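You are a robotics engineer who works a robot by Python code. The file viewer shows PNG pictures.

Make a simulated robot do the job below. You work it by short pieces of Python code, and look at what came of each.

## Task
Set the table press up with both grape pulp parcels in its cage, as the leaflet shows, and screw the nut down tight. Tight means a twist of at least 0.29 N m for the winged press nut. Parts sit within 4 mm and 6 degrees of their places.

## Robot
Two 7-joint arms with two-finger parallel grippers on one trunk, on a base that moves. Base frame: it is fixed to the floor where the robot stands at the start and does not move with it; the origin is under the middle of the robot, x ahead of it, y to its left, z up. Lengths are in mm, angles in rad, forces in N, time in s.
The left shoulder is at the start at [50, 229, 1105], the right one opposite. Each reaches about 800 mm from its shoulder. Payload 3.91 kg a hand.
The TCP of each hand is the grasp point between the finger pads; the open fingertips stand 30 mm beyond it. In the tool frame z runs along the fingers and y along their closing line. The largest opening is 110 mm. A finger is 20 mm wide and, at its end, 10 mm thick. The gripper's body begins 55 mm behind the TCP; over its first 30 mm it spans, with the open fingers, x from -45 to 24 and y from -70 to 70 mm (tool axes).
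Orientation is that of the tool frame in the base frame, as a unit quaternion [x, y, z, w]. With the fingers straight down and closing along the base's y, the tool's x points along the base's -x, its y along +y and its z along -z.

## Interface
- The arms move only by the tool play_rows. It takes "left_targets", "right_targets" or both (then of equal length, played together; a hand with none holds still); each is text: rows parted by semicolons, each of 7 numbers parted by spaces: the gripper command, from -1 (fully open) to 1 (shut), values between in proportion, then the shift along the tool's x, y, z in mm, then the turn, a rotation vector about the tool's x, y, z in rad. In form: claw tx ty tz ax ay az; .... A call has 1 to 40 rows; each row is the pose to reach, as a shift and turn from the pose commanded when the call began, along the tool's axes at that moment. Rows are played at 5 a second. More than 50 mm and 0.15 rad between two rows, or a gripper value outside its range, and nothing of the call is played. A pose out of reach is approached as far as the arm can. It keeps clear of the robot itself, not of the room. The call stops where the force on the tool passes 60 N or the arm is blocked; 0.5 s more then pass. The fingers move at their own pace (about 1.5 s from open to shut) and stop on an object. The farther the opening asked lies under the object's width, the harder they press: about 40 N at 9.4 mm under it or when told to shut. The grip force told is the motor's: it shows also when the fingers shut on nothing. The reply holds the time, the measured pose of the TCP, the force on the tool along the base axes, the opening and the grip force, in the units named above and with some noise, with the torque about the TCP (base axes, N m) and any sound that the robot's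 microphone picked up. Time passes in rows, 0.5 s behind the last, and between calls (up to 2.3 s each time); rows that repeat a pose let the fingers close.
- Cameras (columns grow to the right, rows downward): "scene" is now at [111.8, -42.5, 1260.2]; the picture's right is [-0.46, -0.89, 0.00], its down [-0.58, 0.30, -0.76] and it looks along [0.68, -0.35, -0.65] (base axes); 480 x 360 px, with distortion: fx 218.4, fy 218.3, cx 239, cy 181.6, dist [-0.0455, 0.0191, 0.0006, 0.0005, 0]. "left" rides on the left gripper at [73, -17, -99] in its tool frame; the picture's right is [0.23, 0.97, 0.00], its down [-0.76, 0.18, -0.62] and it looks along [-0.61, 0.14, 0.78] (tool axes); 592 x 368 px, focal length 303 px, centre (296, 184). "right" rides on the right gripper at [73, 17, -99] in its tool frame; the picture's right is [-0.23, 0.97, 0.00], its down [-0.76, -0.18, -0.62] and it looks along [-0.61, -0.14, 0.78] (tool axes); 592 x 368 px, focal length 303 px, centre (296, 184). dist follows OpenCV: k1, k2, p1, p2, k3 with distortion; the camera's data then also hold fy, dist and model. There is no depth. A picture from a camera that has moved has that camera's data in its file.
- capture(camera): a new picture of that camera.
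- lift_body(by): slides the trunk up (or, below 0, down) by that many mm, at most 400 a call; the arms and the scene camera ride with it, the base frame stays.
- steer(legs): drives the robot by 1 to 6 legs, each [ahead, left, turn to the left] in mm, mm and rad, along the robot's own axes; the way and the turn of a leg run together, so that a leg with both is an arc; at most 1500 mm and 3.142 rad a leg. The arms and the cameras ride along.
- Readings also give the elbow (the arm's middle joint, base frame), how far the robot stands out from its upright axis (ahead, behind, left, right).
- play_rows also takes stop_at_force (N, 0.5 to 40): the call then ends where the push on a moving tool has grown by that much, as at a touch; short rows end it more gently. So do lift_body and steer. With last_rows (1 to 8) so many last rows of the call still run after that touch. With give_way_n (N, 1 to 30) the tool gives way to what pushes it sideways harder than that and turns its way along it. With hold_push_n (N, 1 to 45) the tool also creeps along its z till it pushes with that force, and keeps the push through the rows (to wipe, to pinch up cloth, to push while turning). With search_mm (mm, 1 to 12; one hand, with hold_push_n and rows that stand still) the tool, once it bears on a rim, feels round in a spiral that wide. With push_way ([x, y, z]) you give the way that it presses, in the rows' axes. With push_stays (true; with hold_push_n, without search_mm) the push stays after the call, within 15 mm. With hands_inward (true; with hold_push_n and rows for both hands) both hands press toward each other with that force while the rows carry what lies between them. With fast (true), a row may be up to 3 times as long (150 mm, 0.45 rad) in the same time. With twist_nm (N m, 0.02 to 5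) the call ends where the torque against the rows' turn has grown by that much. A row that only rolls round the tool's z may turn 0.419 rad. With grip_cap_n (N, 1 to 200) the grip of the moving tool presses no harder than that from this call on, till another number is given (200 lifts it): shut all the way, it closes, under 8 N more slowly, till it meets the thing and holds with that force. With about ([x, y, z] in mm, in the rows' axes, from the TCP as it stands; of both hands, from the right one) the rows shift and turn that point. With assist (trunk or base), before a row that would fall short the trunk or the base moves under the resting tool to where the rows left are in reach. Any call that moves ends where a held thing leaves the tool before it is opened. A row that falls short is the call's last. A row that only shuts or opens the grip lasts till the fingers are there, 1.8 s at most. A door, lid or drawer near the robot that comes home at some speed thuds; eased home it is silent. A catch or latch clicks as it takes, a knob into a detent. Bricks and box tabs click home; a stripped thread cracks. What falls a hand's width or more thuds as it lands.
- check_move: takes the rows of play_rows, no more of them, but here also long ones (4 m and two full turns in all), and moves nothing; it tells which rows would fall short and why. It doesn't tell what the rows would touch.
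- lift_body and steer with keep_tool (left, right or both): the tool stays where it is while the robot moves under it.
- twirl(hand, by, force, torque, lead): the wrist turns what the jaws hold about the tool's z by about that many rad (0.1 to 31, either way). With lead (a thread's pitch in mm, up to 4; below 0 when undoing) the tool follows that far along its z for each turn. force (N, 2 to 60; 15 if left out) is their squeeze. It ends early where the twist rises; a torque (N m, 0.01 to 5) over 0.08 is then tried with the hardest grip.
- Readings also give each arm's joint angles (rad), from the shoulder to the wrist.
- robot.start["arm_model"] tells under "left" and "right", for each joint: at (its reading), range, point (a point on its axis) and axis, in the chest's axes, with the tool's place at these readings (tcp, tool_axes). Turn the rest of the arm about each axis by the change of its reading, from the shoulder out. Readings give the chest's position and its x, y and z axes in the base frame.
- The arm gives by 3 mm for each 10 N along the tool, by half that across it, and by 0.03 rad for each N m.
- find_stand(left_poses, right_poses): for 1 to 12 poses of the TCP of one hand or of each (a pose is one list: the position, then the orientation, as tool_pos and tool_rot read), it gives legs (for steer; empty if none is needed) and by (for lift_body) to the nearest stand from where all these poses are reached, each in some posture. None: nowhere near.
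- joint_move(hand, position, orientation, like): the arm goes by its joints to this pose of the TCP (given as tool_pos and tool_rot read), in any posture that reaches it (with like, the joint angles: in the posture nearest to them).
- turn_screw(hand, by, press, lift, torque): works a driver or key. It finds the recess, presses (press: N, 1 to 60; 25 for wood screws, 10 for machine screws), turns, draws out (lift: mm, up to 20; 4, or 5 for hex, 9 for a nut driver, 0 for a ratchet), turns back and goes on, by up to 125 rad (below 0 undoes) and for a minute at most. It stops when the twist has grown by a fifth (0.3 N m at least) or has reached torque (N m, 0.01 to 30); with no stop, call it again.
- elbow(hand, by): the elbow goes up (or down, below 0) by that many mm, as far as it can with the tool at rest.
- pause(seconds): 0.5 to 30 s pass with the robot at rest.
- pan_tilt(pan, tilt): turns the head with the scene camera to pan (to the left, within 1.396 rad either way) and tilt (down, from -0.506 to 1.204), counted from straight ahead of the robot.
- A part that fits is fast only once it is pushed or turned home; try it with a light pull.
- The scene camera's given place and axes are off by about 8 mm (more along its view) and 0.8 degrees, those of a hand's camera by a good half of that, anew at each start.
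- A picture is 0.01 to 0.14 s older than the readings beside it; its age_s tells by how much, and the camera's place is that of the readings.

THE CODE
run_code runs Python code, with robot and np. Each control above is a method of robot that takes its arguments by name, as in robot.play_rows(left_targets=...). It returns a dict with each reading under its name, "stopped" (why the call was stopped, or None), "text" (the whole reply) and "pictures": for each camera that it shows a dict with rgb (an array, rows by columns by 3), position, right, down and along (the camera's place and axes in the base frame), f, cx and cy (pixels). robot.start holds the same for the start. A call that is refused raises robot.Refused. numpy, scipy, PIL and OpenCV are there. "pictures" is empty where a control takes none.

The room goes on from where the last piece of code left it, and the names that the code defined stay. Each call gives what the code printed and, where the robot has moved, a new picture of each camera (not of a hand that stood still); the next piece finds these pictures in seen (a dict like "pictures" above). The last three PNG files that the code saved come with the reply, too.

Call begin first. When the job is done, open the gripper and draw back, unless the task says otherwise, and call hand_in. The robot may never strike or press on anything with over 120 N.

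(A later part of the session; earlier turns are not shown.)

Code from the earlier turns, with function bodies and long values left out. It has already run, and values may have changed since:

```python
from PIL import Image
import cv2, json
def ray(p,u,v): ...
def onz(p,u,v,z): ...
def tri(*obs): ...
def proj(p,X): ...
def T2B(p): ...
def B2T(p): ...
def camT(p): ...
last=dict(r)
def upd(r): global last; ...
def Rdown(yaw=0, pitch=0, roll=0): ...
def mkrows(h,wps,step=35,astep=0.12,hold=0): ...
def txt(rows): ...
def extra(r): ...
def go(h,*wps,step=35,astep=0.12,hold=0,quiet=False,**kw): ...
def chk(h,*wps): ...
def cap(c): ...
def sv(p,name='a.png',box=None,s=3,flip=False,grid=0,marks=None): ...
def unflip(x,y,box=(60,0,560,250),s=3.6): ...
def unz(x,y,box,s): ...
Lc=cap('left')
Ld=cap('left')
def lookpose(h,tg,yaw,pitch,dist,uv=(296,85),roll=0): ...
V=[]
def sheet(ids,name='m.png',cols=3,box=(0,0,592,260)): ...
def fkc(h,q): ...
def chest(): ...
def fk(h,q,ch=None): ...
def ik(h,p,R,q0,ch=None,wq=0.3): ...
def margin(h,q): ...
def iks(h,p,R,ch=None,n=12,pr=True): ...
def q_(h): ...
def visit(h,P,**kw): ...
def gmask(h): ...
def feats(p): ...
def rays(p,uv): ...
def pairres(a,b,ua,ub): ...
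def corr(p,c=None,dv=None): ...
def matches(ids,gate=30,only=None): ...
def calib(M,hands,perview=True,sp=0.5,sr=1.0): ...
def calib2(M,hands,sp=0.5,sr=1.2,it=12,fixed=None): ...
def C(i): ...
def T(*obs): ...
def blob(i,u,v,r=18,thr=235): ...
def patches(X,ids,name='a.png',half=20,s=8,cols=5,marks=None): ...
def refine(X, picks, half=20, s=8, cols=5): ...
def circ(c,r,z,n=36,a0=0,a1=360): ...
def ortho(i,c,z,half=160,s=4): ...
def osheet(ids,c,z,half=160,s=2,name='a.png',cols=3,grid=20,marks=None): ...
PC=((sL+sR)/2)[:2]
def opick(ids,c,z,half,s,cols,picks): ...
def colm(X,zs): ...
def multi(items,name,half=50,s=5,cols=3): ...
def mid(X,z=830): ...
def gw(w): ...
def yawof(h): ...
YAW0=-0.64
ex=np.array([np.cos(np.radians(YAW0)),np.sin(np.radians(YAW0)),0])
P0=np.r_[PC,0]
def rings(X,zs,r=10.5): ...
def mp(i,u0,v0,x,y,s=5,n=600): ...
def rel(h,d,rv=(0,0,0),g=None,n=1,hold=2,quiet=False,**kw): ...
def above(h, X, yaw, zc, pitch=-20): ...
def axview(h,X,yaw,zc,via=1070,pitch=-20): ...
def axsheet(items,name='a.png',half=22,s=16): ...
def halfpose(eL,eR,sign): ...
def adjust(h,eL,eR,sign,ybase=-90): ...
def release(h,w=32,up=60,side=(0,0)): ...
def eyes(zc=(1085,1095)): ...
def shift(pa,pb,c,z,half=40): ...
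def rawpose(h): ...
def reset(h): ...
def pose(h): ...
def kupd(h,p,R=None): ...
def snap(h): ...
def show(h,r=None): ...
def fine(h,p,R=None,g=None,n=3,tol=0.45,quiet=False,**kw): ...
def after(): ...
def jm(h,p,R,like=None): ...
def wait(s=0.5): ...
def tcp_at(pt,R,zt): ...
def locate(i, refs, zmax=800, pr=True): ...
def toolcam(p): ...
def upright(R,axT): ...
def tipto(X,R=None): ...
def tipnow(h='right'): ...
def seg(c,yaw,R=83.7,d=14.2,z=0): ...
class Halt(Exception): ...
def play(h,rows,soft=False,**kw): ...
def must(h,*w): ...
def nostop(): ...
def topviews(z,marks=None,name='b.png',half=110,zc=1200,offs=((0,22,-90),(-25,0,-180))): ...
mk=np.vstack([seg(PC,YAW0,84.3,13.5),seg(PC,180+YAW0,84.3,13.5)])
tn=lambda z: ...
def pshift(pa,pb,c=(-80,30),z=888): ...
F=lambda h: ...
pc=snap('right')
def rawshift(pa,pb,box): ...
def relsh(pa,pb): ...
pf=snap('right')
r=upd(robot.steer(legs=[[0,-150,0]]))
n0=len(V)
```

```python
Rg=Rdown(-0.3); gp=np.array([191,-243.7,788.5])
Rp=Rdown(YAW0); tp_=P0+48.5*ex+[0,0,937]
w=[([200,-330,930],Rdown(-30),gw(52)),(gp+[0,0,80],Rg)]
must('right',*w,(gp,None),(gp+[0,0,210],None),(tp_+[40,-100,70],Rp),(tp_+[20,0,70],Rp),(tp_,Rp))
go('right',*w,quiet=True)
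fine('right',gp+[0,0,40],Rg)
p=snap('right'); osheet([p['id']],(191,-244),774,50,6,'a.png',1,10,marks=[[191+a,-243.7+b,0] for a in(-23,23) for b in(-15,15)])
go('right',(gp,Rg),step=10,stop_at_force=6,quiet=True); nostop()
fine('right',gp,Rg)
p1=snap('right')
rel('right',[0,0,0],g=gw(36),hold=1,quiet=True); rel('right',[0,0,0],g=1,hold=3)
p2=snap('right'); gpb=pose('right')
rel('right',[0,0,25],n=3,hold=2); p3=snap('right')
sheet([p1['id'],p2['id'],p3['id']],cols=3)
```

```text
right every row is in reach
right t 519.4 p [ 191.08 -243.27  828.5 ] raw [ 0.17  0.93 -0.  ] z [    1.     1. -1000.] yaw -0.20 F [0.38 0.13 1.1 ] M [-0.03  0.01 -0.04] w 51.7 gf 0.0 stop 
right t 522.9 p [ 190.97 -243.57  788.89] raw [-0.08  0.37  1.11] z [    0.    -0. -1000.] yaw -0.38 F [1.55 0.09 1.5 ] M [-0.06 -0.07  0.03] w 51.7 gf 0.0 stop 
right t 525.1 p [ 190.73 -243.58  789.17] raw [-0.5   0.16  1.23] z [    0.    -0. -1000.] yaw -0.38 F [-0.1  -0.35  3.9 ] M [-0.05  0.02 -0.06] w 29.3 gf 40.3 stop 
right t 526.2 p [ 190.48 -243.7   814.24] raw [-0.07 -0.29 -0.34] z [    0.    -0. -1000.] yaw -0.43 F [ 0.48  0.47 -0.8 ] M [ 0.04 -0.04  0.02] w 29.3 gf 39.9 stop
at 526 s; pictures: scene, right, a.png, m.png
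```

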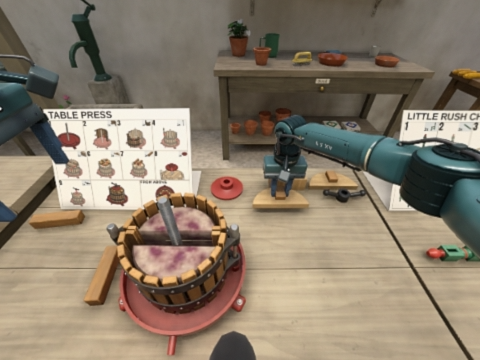

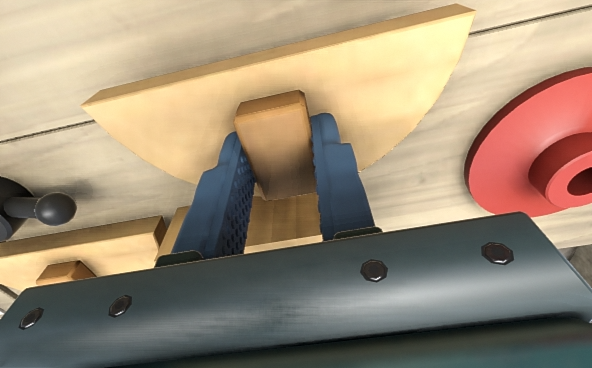

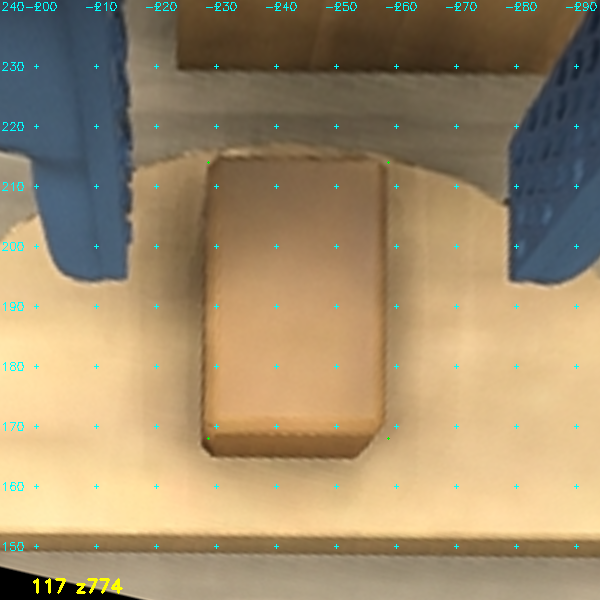

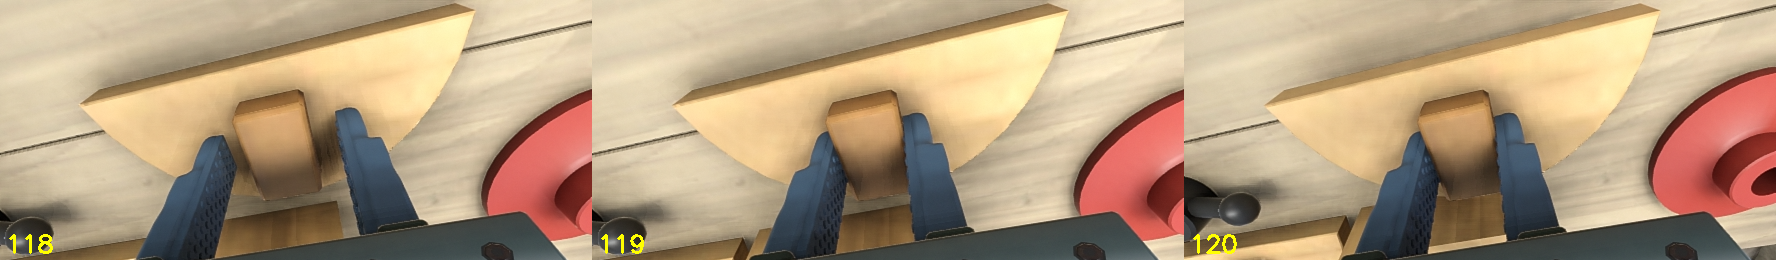

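```python
def boardT(p,c1=(82,104.3),c2=(474,10.5)):
    tc=toolcam(p)
    for z in(30,32,34): 
        a,b=onz(tc,*c1,z),onz(tc,*c2,z); print(z,(a+b)/2,np.linalg.norm(a-b),np.degrees(np.arctan2((b-a)[0],(b-a)[1])))
boardT(p3); sv(p3,'a.png',(60,0,500,130),4,grid=20)
go('right',(gp+[0,0,215],Rg),step=30,quiet=True)
go('right',(tp_+[40,-100,70],Rp),(tp_+[20,0,70],Rp),(tp_+[0,0,60],Rp),step=25,quiet=True)
fine('right',tp_+[0,0,42],Rp)
p=snap('right')
def bseg(yaw,z): return seg(PC,yaw,84.8,12,z)
sv(p,'b.png',(0,0,592,260),3,marks=proj(corr(p),np.vstack([circ(PC,88.7,918,60),bseg(YAW0,p['tp'][2]-32)])))
```

```text
30 [37.04  1.18 30.  ] 163.7995441881813 -0.19872266668497043
32 [36.51  0.86 32.  ] 166.38034688079225 -0.19872266668497357
34 [35.98  0.53 34.  ] 168.96114957340313 -0.19872266668497185
right t 532.5 p [ 16.61   8.53 979.11] raw [ 0.17 -0.02  0.19] z [    0.    -0. -1000.] yaw -0.61 F [ 0.57 -0.76 -1.3 ] M [-0.03 -0.02 -0.01] w 29.3 gf 40.4 stop
at 533 s; pictures: scene, right, a.png, b.png
```

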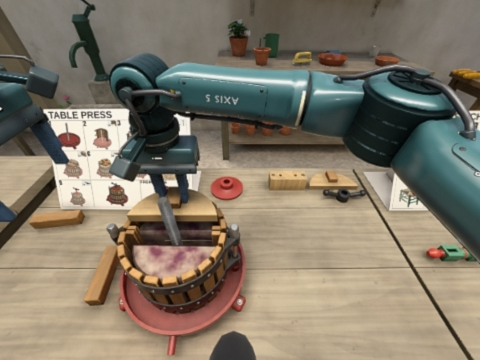

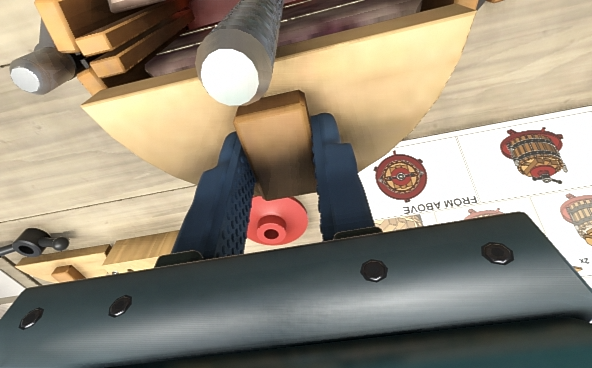

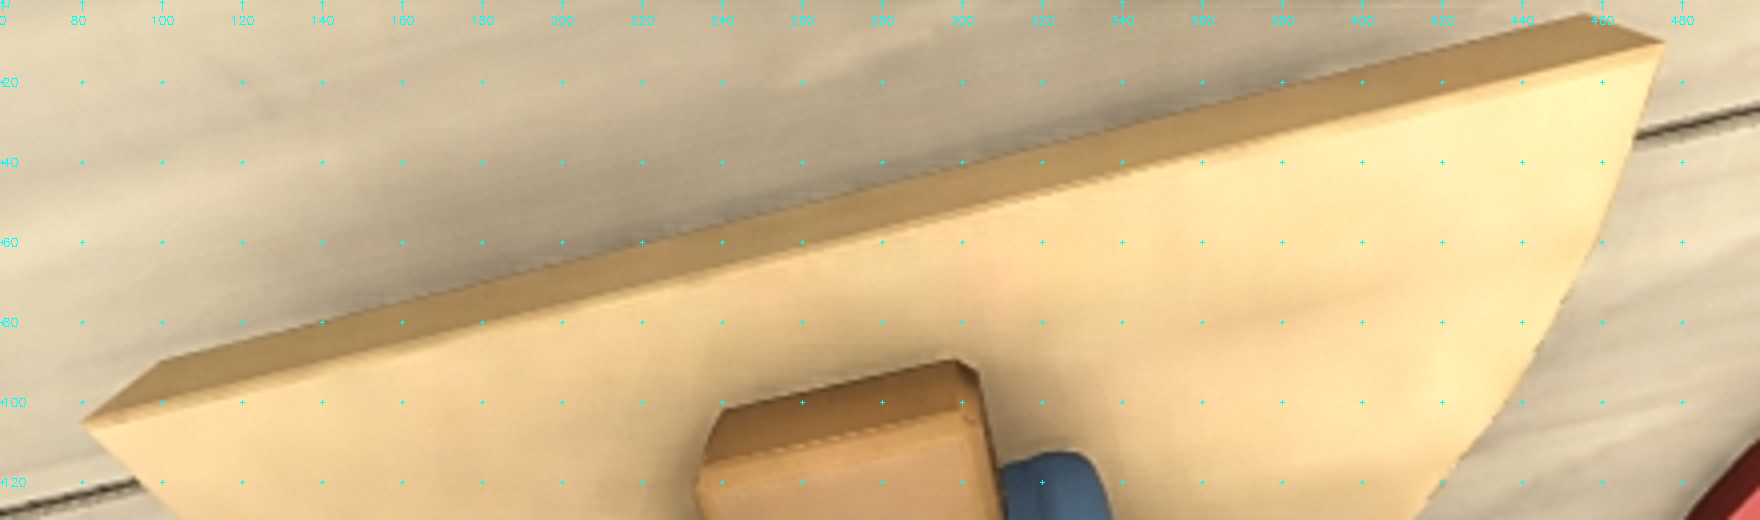

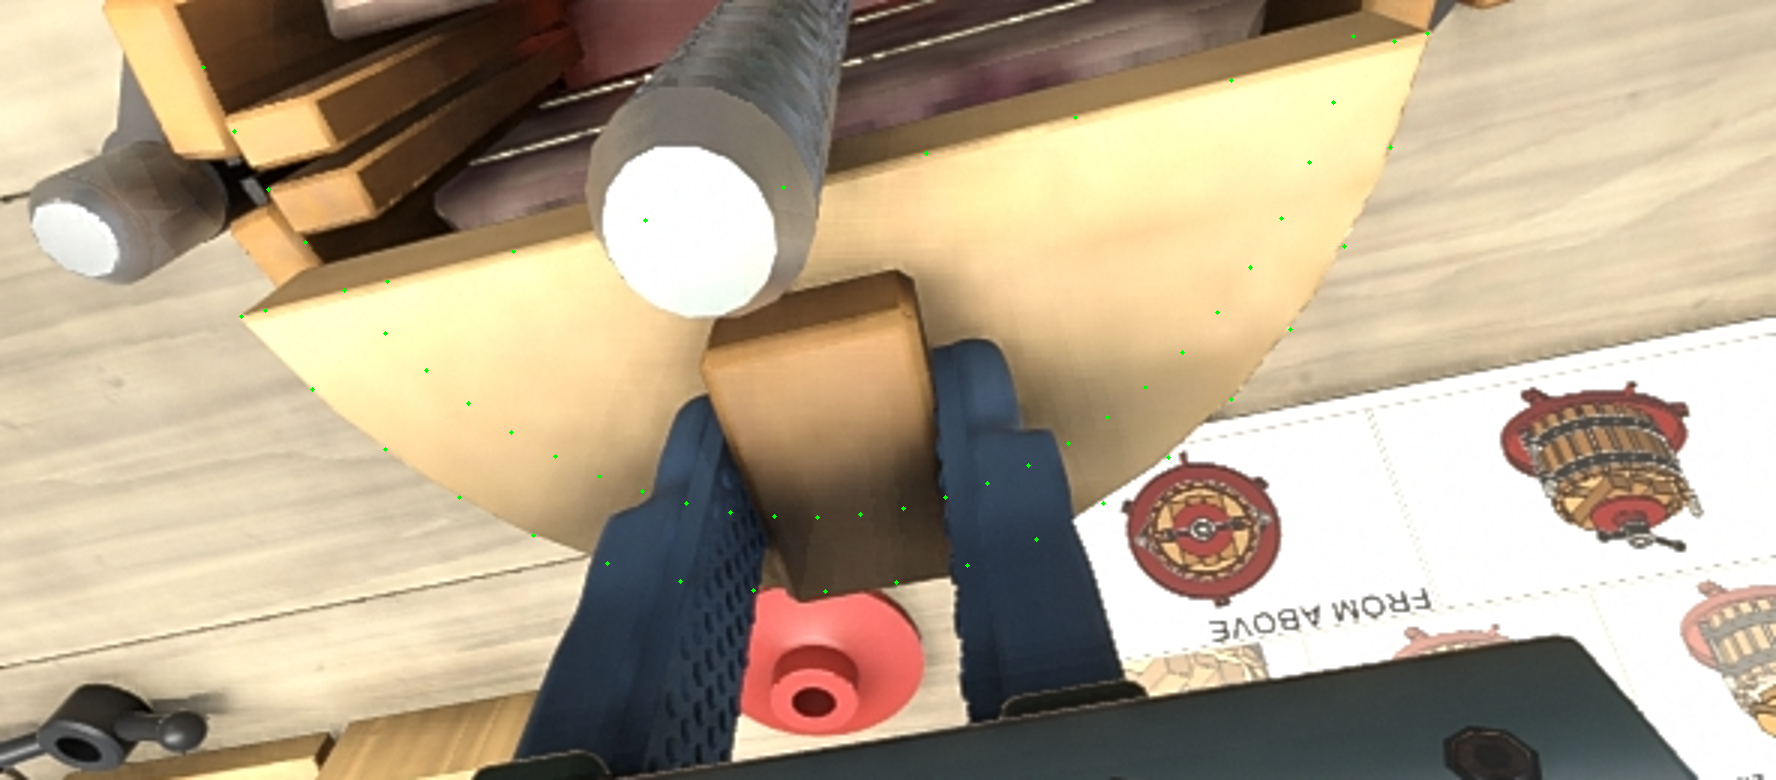

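```python
go('right',(tp_+[0.4,0,8],Rp),step=4,stop_at_force=5); nostop()
go('right',(tp_+[0.4,0,-6],Rp),step=1.5,stop_at_force=5)
p=snap('right')
sv(p,'b.png',(0,0,592,260),3,marks=proj(corr(p),np.vstack([circ(PC,88.7,918,60),bseg(YAW0,p['tp'][2]-32)])))
```

```text
right t 534.7 p [ 16.67   8.71 945.36] raw [-0.49  0.34  0.74] z [    0.    -0. -1000.] yaw -0.61 F [ 1.45 -0.57 -2.1 ] M [-0.03  0.01  0.  ] w 29.3 gf 40.0 stop 
  >> right joints allow a turn about the tool's z of: [4.712, -1.222]
  >> stops so far: 1
right t 536.5 p [ 17.95   9.42 940.9 ] raw [0. 0. 0.] z [    0.     0. -1000.] yaw -0.55 F [ 0.88 -0.44  0.3 ] M [ 0.01  0.   -0.02] w 29.3 gf 39.8 stop stopped in row 6 (right hand): the force on the tool changed by as muc
  >> right joints allow a turn about the tool's z of: [4.712, -1.222]
  >> stops so far: 1
  >> stopped in row 6 (right hand): the force on the tool changed by as much as was asked; the commanded pose now lies on the row's line, as far along as the tool got
at 536 s; pictures: scene, right, b.png
```

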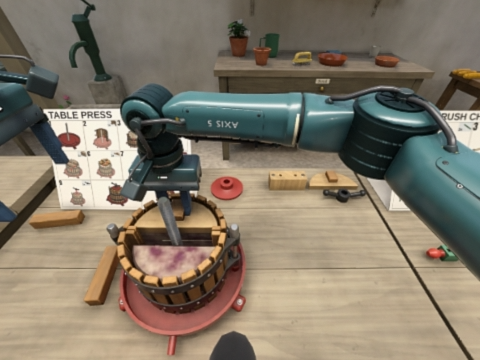

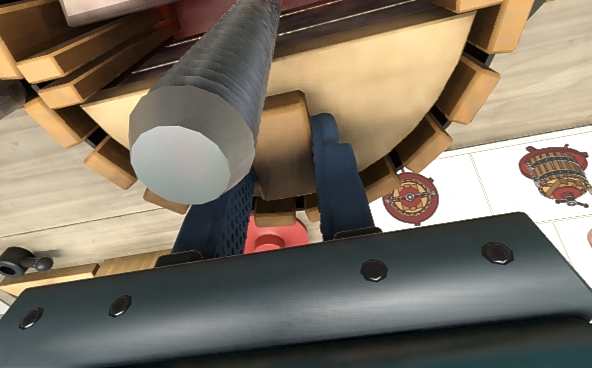

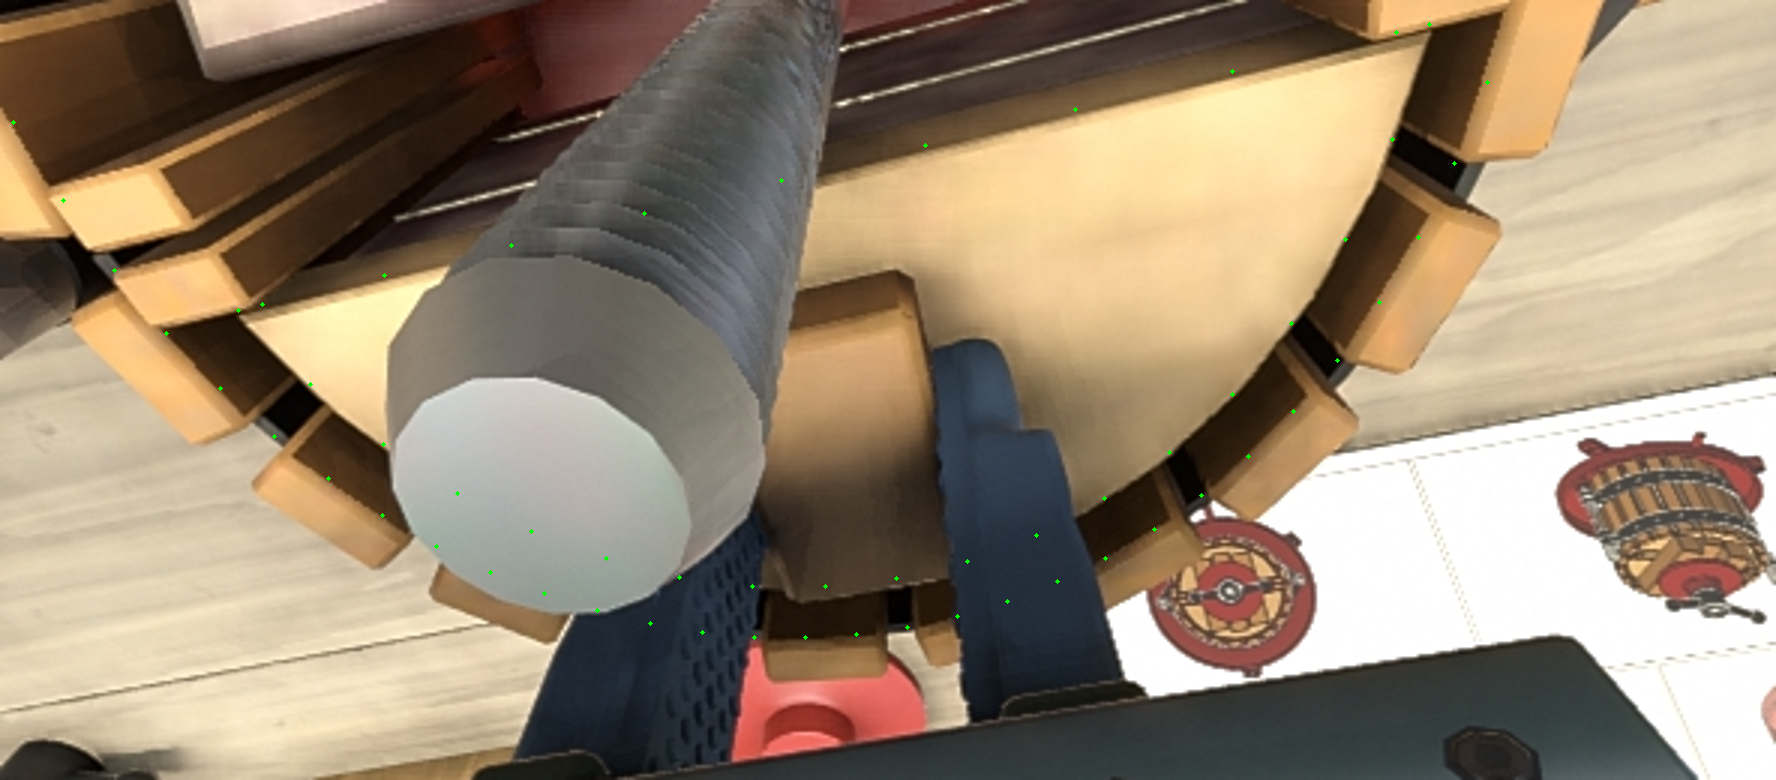

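```python
rel('right',[0,0,0],g=gw(44),hold=3)
rel('right',[6,0,80],n=4,hold=0,quiet=True)
Rg=Rdown(-1.25,24); ft=np.array([293,-443.5,764.]); gp=tcp_at(ft,Rg,30)
pl=gp+[-250,110,0]
w=[([60,-150,1020],Rdown(0,0),gw(52)),([200,-420,900],Rg),(gp+[-15,0,50],Rg)]
must('right',*w,(gp,None),(gp+[0,0,70],None),(pl+[0,0,70],None),(pl,None))
go('right',*w,quiet=True)
fine('right',gp+[-10,0,30],Rg)
p=snap('right'); osheet([p['id']],(291.5,-443.5),775,50,6,'a.png',1,10,marks=[[291.5+a,-443.5+b,0] for a in(-23,23) for b in(-15,15)])
```

```text
right t 537.6 p [ 17.35   8.1  940.55] raw [0.6  1.33 0.35] z [    0.     0. -1000.] yaw -0.55 F [ 0.13 -0.38 -0.5 ] M [ 0.02 -0.    0.  ] w 44.3 gf 0.0 stop 
right every row is in reach
right t 544.4 p [ 271.02 -442.42  821.66] raw [0.48 1.75 0.54] z [ 407.   -9. -913.] yaw -1.30 F [ 0.35  0.85 -0.6 ] M [ 0.    0.02 -0.01] w 52.2 gf 0.0 stop
at 544 s; pictures: scene, right, a.png
```

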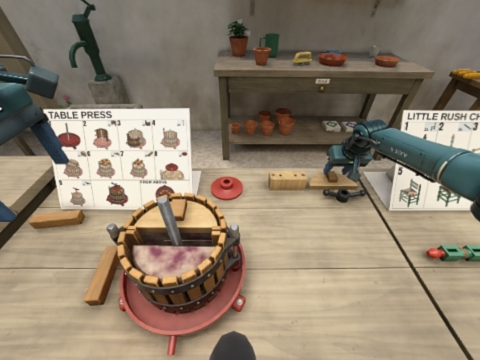

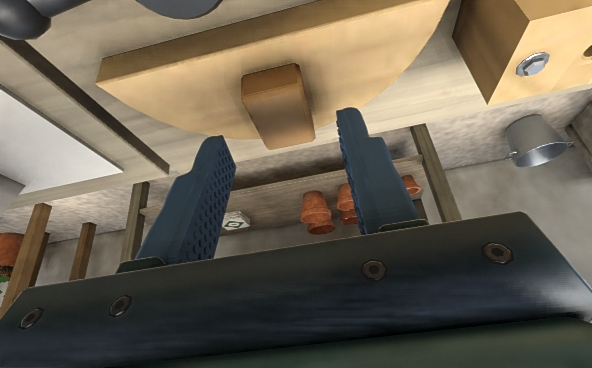

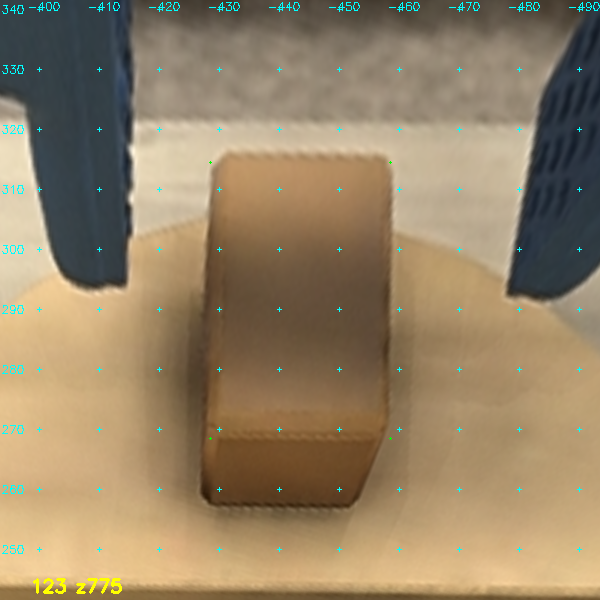

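```python
go('right',(gp+[0,0,0.5],Rg),step=6,stop_at_force=5); 
rel('right',[0,0,0],g=gw(36),hold=1,quiet=True); rel('right',[0,0,0],g=1,hold=3)
g0=pose('right')[0]
rel('right',[0,0,70],n=5,hold=1)
assert 27<last['right_grip_width']<32
go('right',(g0+[-250,110,70],None),(g0+[-250,110,10],None),step=25,quiet=True)
go('right',(g0+[-250,110,-6],None),step=1.5,stop_at_force=5)
g1=pose('right')[0]
rel('right',[0,0,0],g=gw(52),hold=3,quiet=True)
rel('right',[0,0,45],n=3,hold=0,quiet=True)
hb=np.array([291.5,-443.5,0])+(g1-g0)*[1,1,0]
Rg=Rdown(-1.25); gp=hb+[0,0,790]
fine('right',gp+[0,0,40],Rg)
p=snap('right'); osheet([p['id']],hb,775,50,6,'a.png',1,10,marks=[[hb[0]+a,hb[1]+b,0] for a in(-23,23) for b in(-15,15)]); print(hb)
```

```text
right t 546.0 p [ 281.07 -442.76  791.62] raw [ 0.58  1.04 -0.62] z [ 407.   -9. -913.] yaw -1.31 F [ 0.95 -0.63  0.9 ] M [-0.04 -0.03  0.03] w 52.3 gf 0.2 stop 
  >> right joints allow a turn about the tool's z of: [5.934, 0.0]
  >> stops so far: 1
right t 548.0 p [ 281.07 -442.76  791.62] raw [ 0.52  0.91 -0.62] z [ 407.   -9. -913.] yaw -1.31 F [ 0.16 -0.47  1.9 ] M [-0.03  0.   -0.01] w 29.2 gf 39.9 stop 
right t 549.5 p [ 279.82 -442.9   860.79] raw [-1.62 -0.18 -1.09] z [ 408.   -8. -913.] yaw -1.31 F [ 0.25  0.51 -2.1 ] M [ 0.01 -0.01 -0.01] w 29.2 gf 40.4 stop 
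right t 555.1 p [  31.42 -333.55  791.2 ] raw [0. 0. 0.] z [ 412.   -8. -911.] yaw -1.32 F [-0.82  0.25 -0.2 ] M [ 0.01 -0.03  0.02] w 29.2 gf 40.1 stop stopped in row 10 (right hand): the force on the tool changed by as mu
  >> right joints allow a turn about the tool's z of: [5.585, -1.571]
  >> stops so far: 1
  >> stopped in row 10 (right hand): the force on the tool changed by as much as was asked; the commanded pose now lies on the row's line, as far along as the tool got
right t 560.0 p [  41.74 -333.93  829.72] raw [-0.24  0.77 -0.62] z [   -0.     1. -1000.] yaw -1.21 F [-0.47  0.48  0.2 ] M [-0.01  0.01  0.02] w 52.1 gf 0.1 stop 
[  41.85 -334.29    0.  ]
at 560 s; pictures: scene, right, a.png
```

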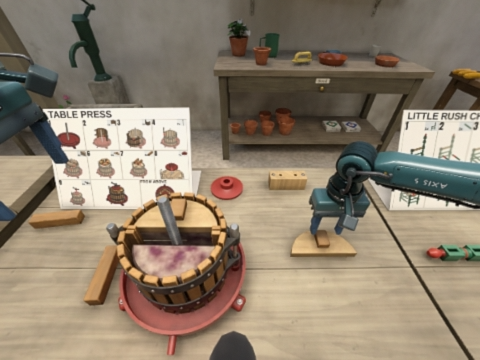

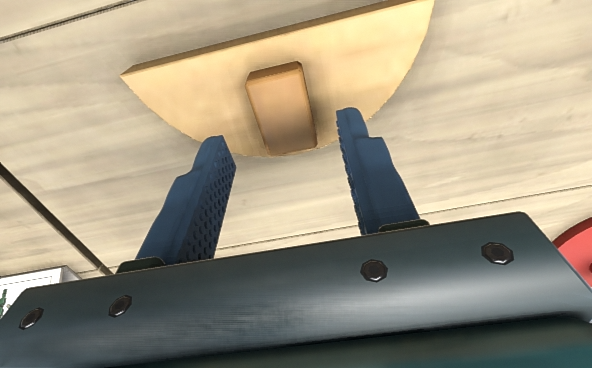

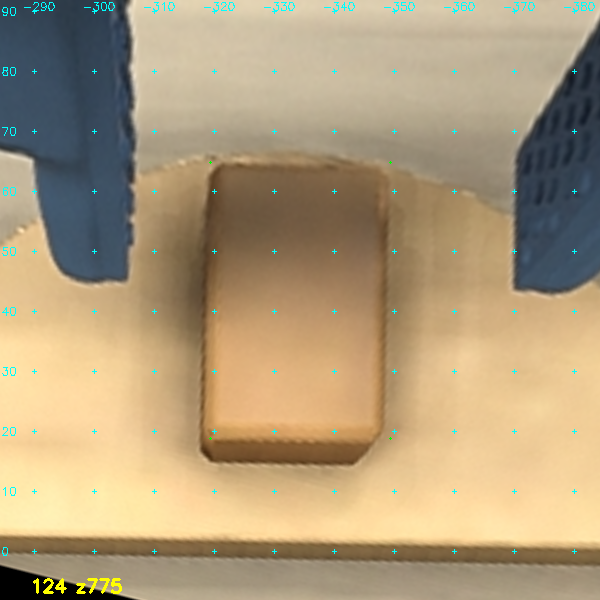

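```python
gp=gp+[-0.3,0.4,0]
go('right',(gp,Rg),step=10,stop_at_force=6,quiet=True); nostop()
fine('right',gp,Rg)
rel('right',[0,0,0],g=gw(36),hold=1,quiet=True); rel('right',[0,0,0],g=1,hold=3)
rel('right',[0,0,25],n=3,hold=2); p3=snap('right'); sv(p3,'a.png',(60,0,500,130),4,grid=20)
Rp=Rdown(-180+YAW0); tp_=P0-48.5*ex+[0,0,941]
w=[([20,-330,1005],Rdown(-60)),([-60,-260,1005],Rdown(-170)),(tp_+[-30,-110,65],Rp),(tp_+[-25,0,65],Rp),(tp_+[0,0,58],Rp)]
must('right',*w,(tp_+[0,0,-5],Rp))
go('right',*w[:2],quiet=True,step=30); go('right',*w[2:],quiet=True,step=25)
fine('right',tp_+[0,0,40],Rp)
p=snap('right')
sv(p,'b.png',(0,0,592,260),3,marks=proj(corr(p),np.vstack([circ(PC,88.7,920,60),bseg(180+YAW0,p['tp'][2]-33)])))
```

```text
right t 562.7 p [  41.3  -333.97  790.12] raw [-0.62 -0.2   0.28] z [   -0.     1. -1000.] yaw -1.21 F [-0.13  0.7   0.2 ] M [-0.02 -0.02  0.01] w 52.1 gf 0.1 stop 
right t 564.6 p [  41.3  -333.97  790.12] raw [-0.71 -0.23  0.28] z [   -0.     1. -1000.] yaw -1.21 F [-0.19  0.25  0.  ] M [0.02 0.01 0.03] w 29.2 gf 39.8 stop 
right t 565.7 p [  41.45 -334.15  815.21] raw [ 0.31 -0.39  0.19] z [   -1.     1. -1000.] yaw -1.18 F [-0.06  0.19 -2.3 ] M [-0.02 -0.02  0.01] w 29.2 gf 39.9 stop 
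right every row is in reach
right t 575.1 p [-80.29   9.61 980.7 ] raw [ 0.2  -0.01 -0.3 ] z [   -1.     2. -1000.] yaw 179.35 F [ 0.38 -1.14 -0.4 ] M [ 0.01 -0.04  0.  ] w 29.2 gf 40.1 stop
at 575 s; pictures: scene, right, a.png, b.png
```

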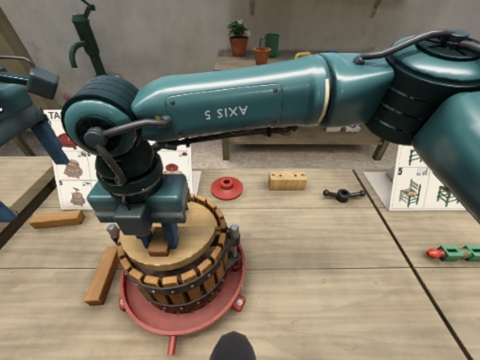

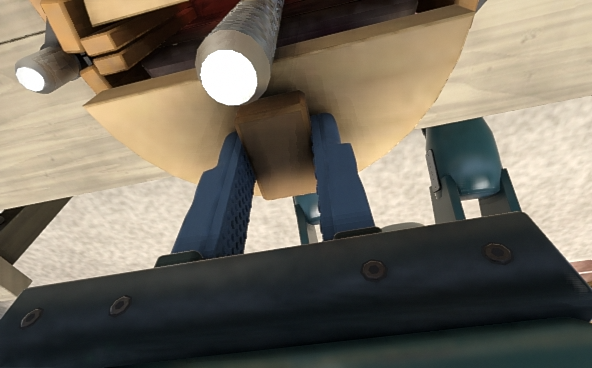

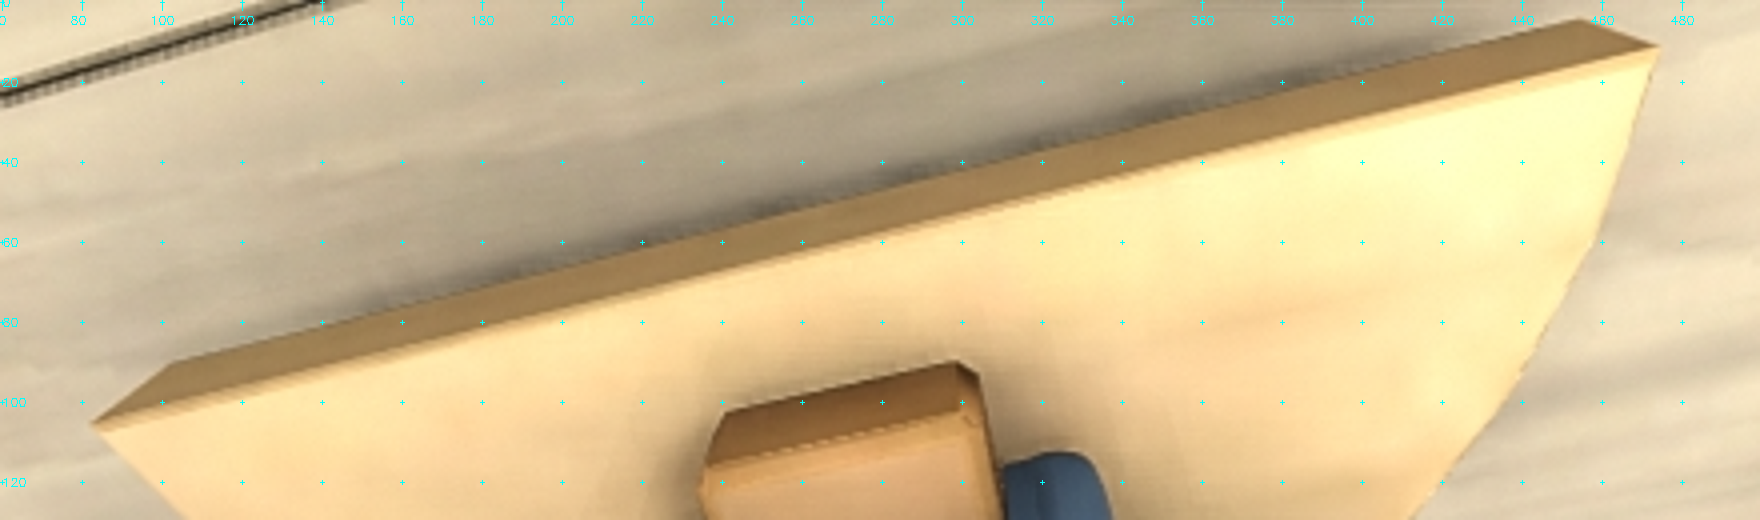

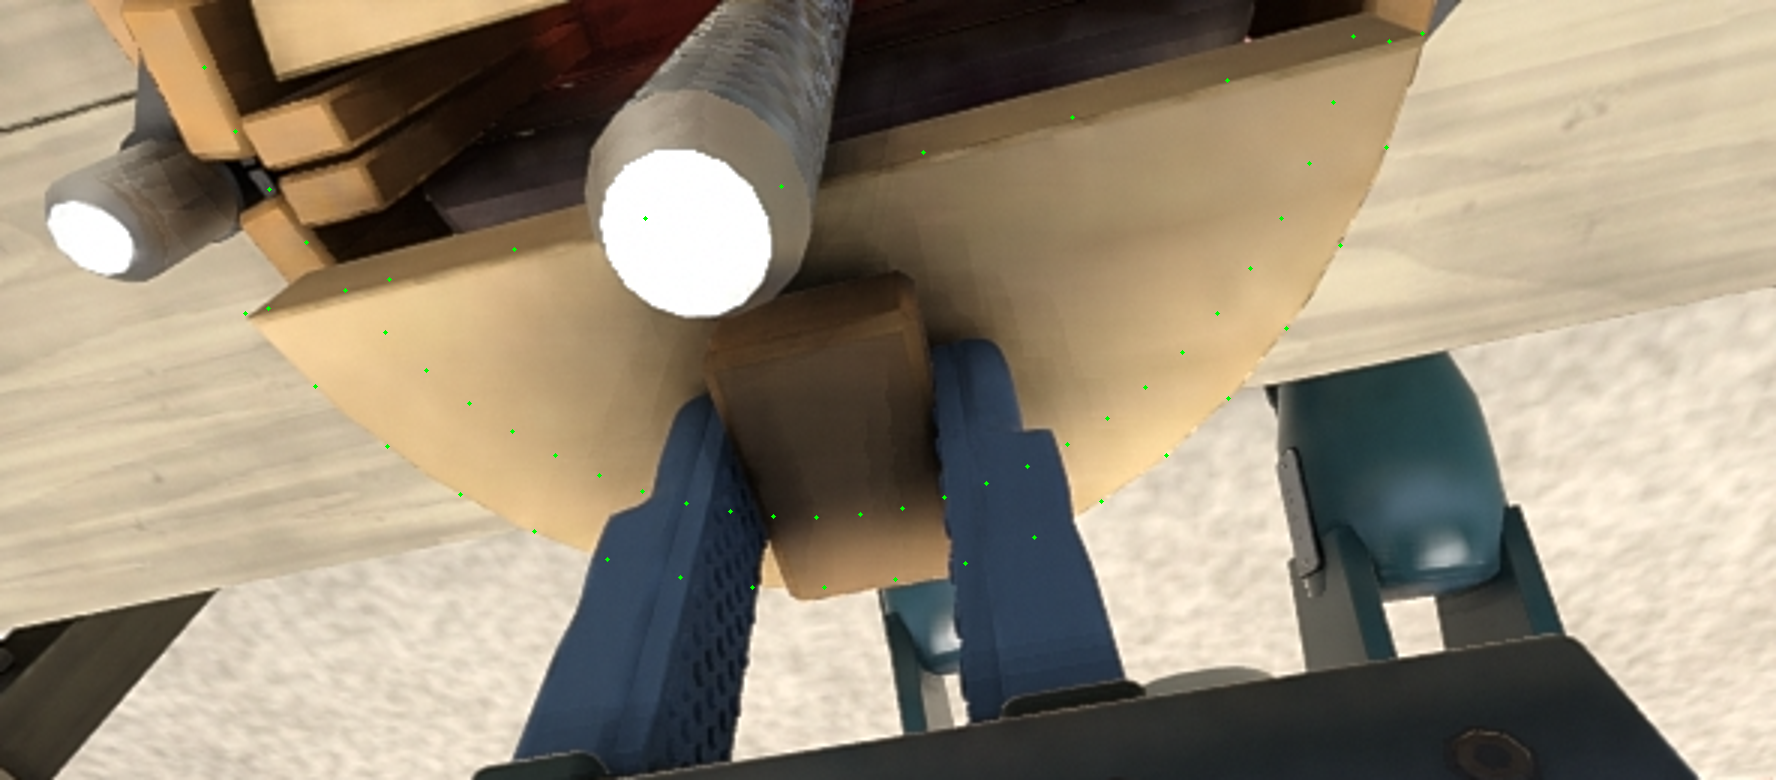

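```python
go('right',(tp_+[0,0,7],Rp),step=4,stop_at_force=5); nostop()
go('right',(tp_+[0,0,-7],Rp),step=1.5,stop_at_force=5)
assert pose('right')[0][2]<944
rel('right',[0,0,0],g=gw(44),hold=3,quiet=True)
rel('right',[-6,0,120],n=5,hold=0,quiet=True)
go('left',([-60,300,1070],None),quiet=True)
go('right',(None,None,-1),quiet=True)
mkb=np.vstack([bseg(YAW0,0),bseg(180+YAW0,0)])
ids=topviews(907,mkb,offs=((-10,0,-180),(0,0,-90)))
```

```text
right t 577.3 p [-80.26   9.6  948.18] raw [ 0.4  -0.04  0.32] z [   -1.    -2. -1000.] yaw 179.44 F [-0.   -1.26 -2.4 ] M [-0.01  0.01 -0.01] w 29.2 gf 40.0 stop 
  >> right joints allow a turn about the tool's z of: [1.571, -4.712]
  >> stops so far: 1
right t 579.4 p [-82.52  10.26 941.9 ] raw [0. 0. 0.] z [   -0.     2. -1000.] yaw 179.33 F [-0.06 -0.76 -0.8 ] M [ 0.05 -0.03 -0.02] w 29.2 gf 40.1 stop stopped in row 8 (right hand): the force on the tool changed by as muc
  >> right joints allow a turn about the tool's z of: [1.222, -4.712]
  >> stops so far: 1
  >> stopped in row 8 (right hand): the force on the tool changed by as much as was asked; the commanded pose now lies on the row's line, as far along as the tool got
127 [ -62.9    30.38 1082.64] 1.1
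128 [ -52.52  -13.1  1080.76] 2.2
at 589 s; pictures: scene, right, left, b.png
```

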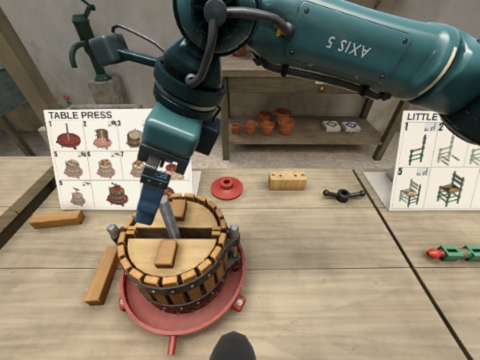

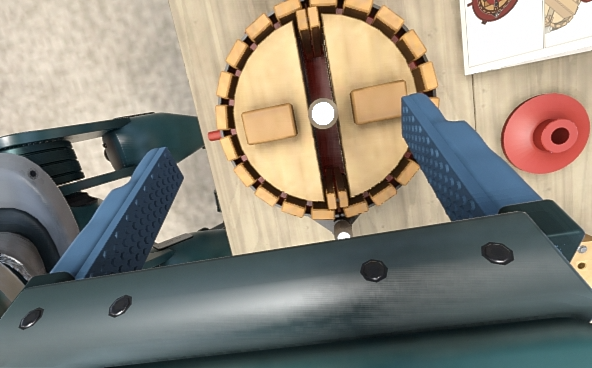

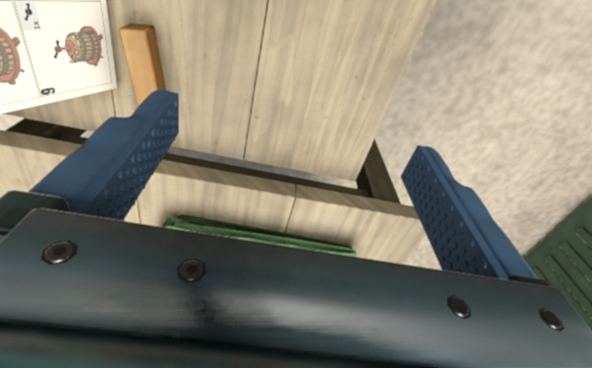

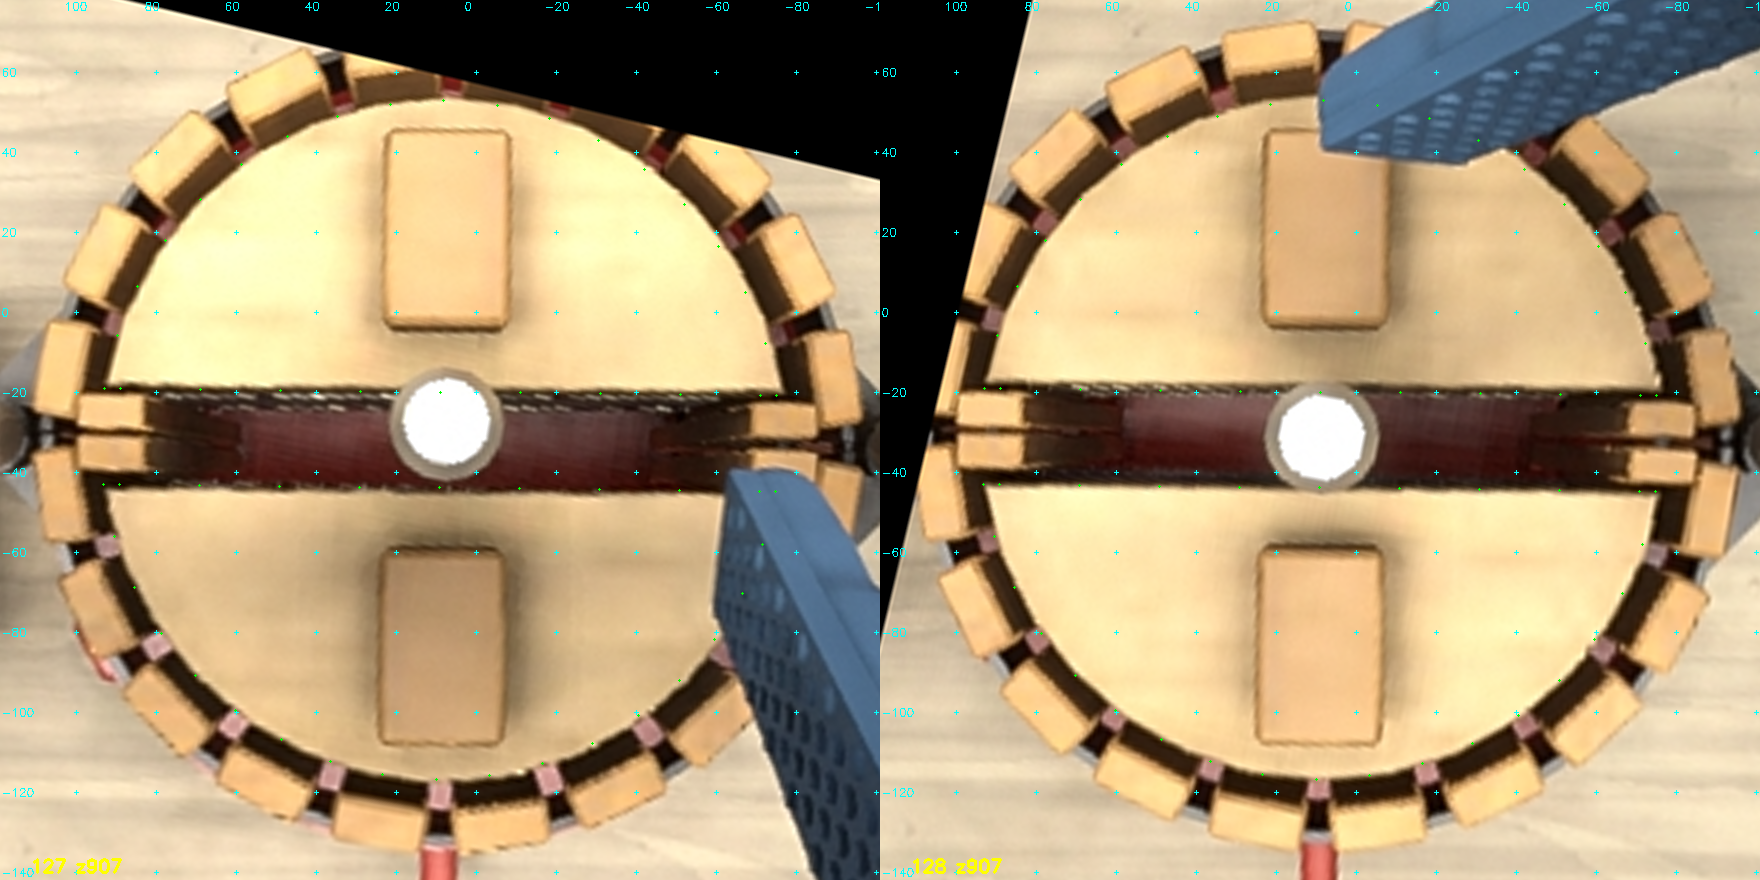

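```python
go('right',([20,-60,1090],Rdown(-60,0)),quiet=True)
r=upd(robot.steer(legs=[[0,200,0]])); extra(r); after(); print(B2T(last['chest position'])); show('right'); show('left')
Ld_,Lc_=Ld,Lc
for q in (Ld_,Lc_): q['h']='left'
bx=(100,0,500,230)
X1=tri((corr(Ld_),*unflip(555,213,bx,4)),(corr(Lc_),*unflip(551,695,bx,4)));print(X1)
X2=tri((corr(Ld_),*unflip(992,408,bx,4)),(corr(Lc_),*unflip(963,912,bx,4)));print(X2)
X3=tri((corr(Ld_),*unflip(1212,152,bx,4)),(corr(Lc_),*unflip(1157,652,bx,4)));print(X3)
```

```text
>> stops so far: 1
[-408.69   90.43 1123.3 ]
right t 592.9 p [  19.69  135.79 1091.7 ] raw [0. 0. 0.] z [   -6.    -4. -1000.] yaw -60.22 F [-0.22  0.03  0.3 ] M [0.01 0.01 0.01] w 109.7 gf 0.0 stop 
left t 592.9 p [ -55.35  498.6  1070.3 ] raw [0. 0. 0.] z [   -4.    -2. -1000.] yaw 89.62 F [-0.06  0.51 -0.3 ] M [-0.03  0.01 -0.02] w 109.7 gf 0.1 stop 
(array([219.06, 181.6 , 823.66]), array([0.04, 0.04]))
(array([211.47, 104.29, 808.44]), array([0.08, 0.08]))
(array([235.93,  77.26, 848.73]), array([0.06, 0.06]))
at 593 s; pictures: scene, right, left
```

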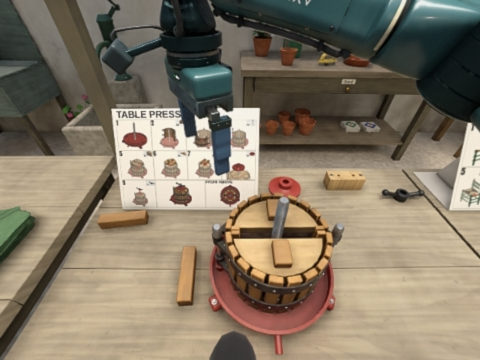

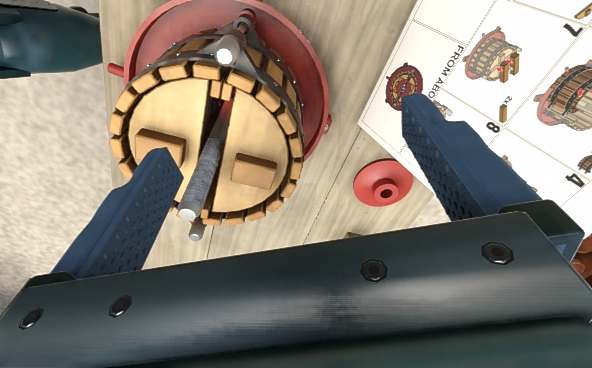

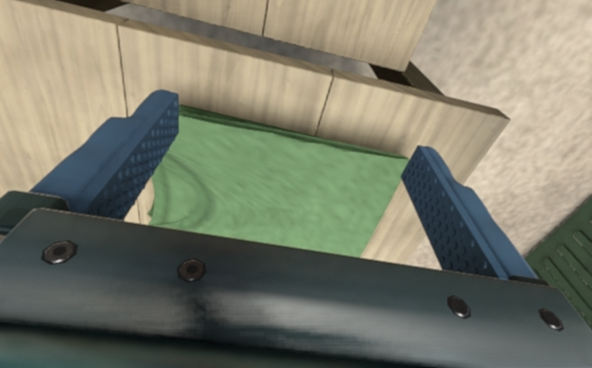

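```python
w=[([130,150,1060],Rdown(-20,10)),([160,125,930],Rdown(-10,15)),([165,120,865],Rdown(-5,12))]
must('right',*w); go('right',*w,quiet=True,step=25,hold=2,stop_at_force=8) ; nostop()
p=snap('right'); lf=p
up=np.array([0.56,0,1]); up/=np.linalg.norm(up); o0=np.array([211.5,104.3,808.4])-up*34
def rect(c,o,half=45,s=14):
    n=int(2*half*s); g=(np.arange(n)+.5)/s-half
    X=o+(-g[:,None,None])*up+(-g[None,:,None])*np.array([0,1.,0]); uv=proj(c,X.reshape(-1,3)).reshape(n,n,2).astype(np.float32)
    return cv2.remap(c['rgb'],uv[...,0],uv[...,1],cv2.INTER_CUBIC)
Image.fromarray(rect(corr(p),o0,42,16)).save('a.png')
```

```text
right every row is in reach
at 606 s; pictures: scene, right, a.png
```

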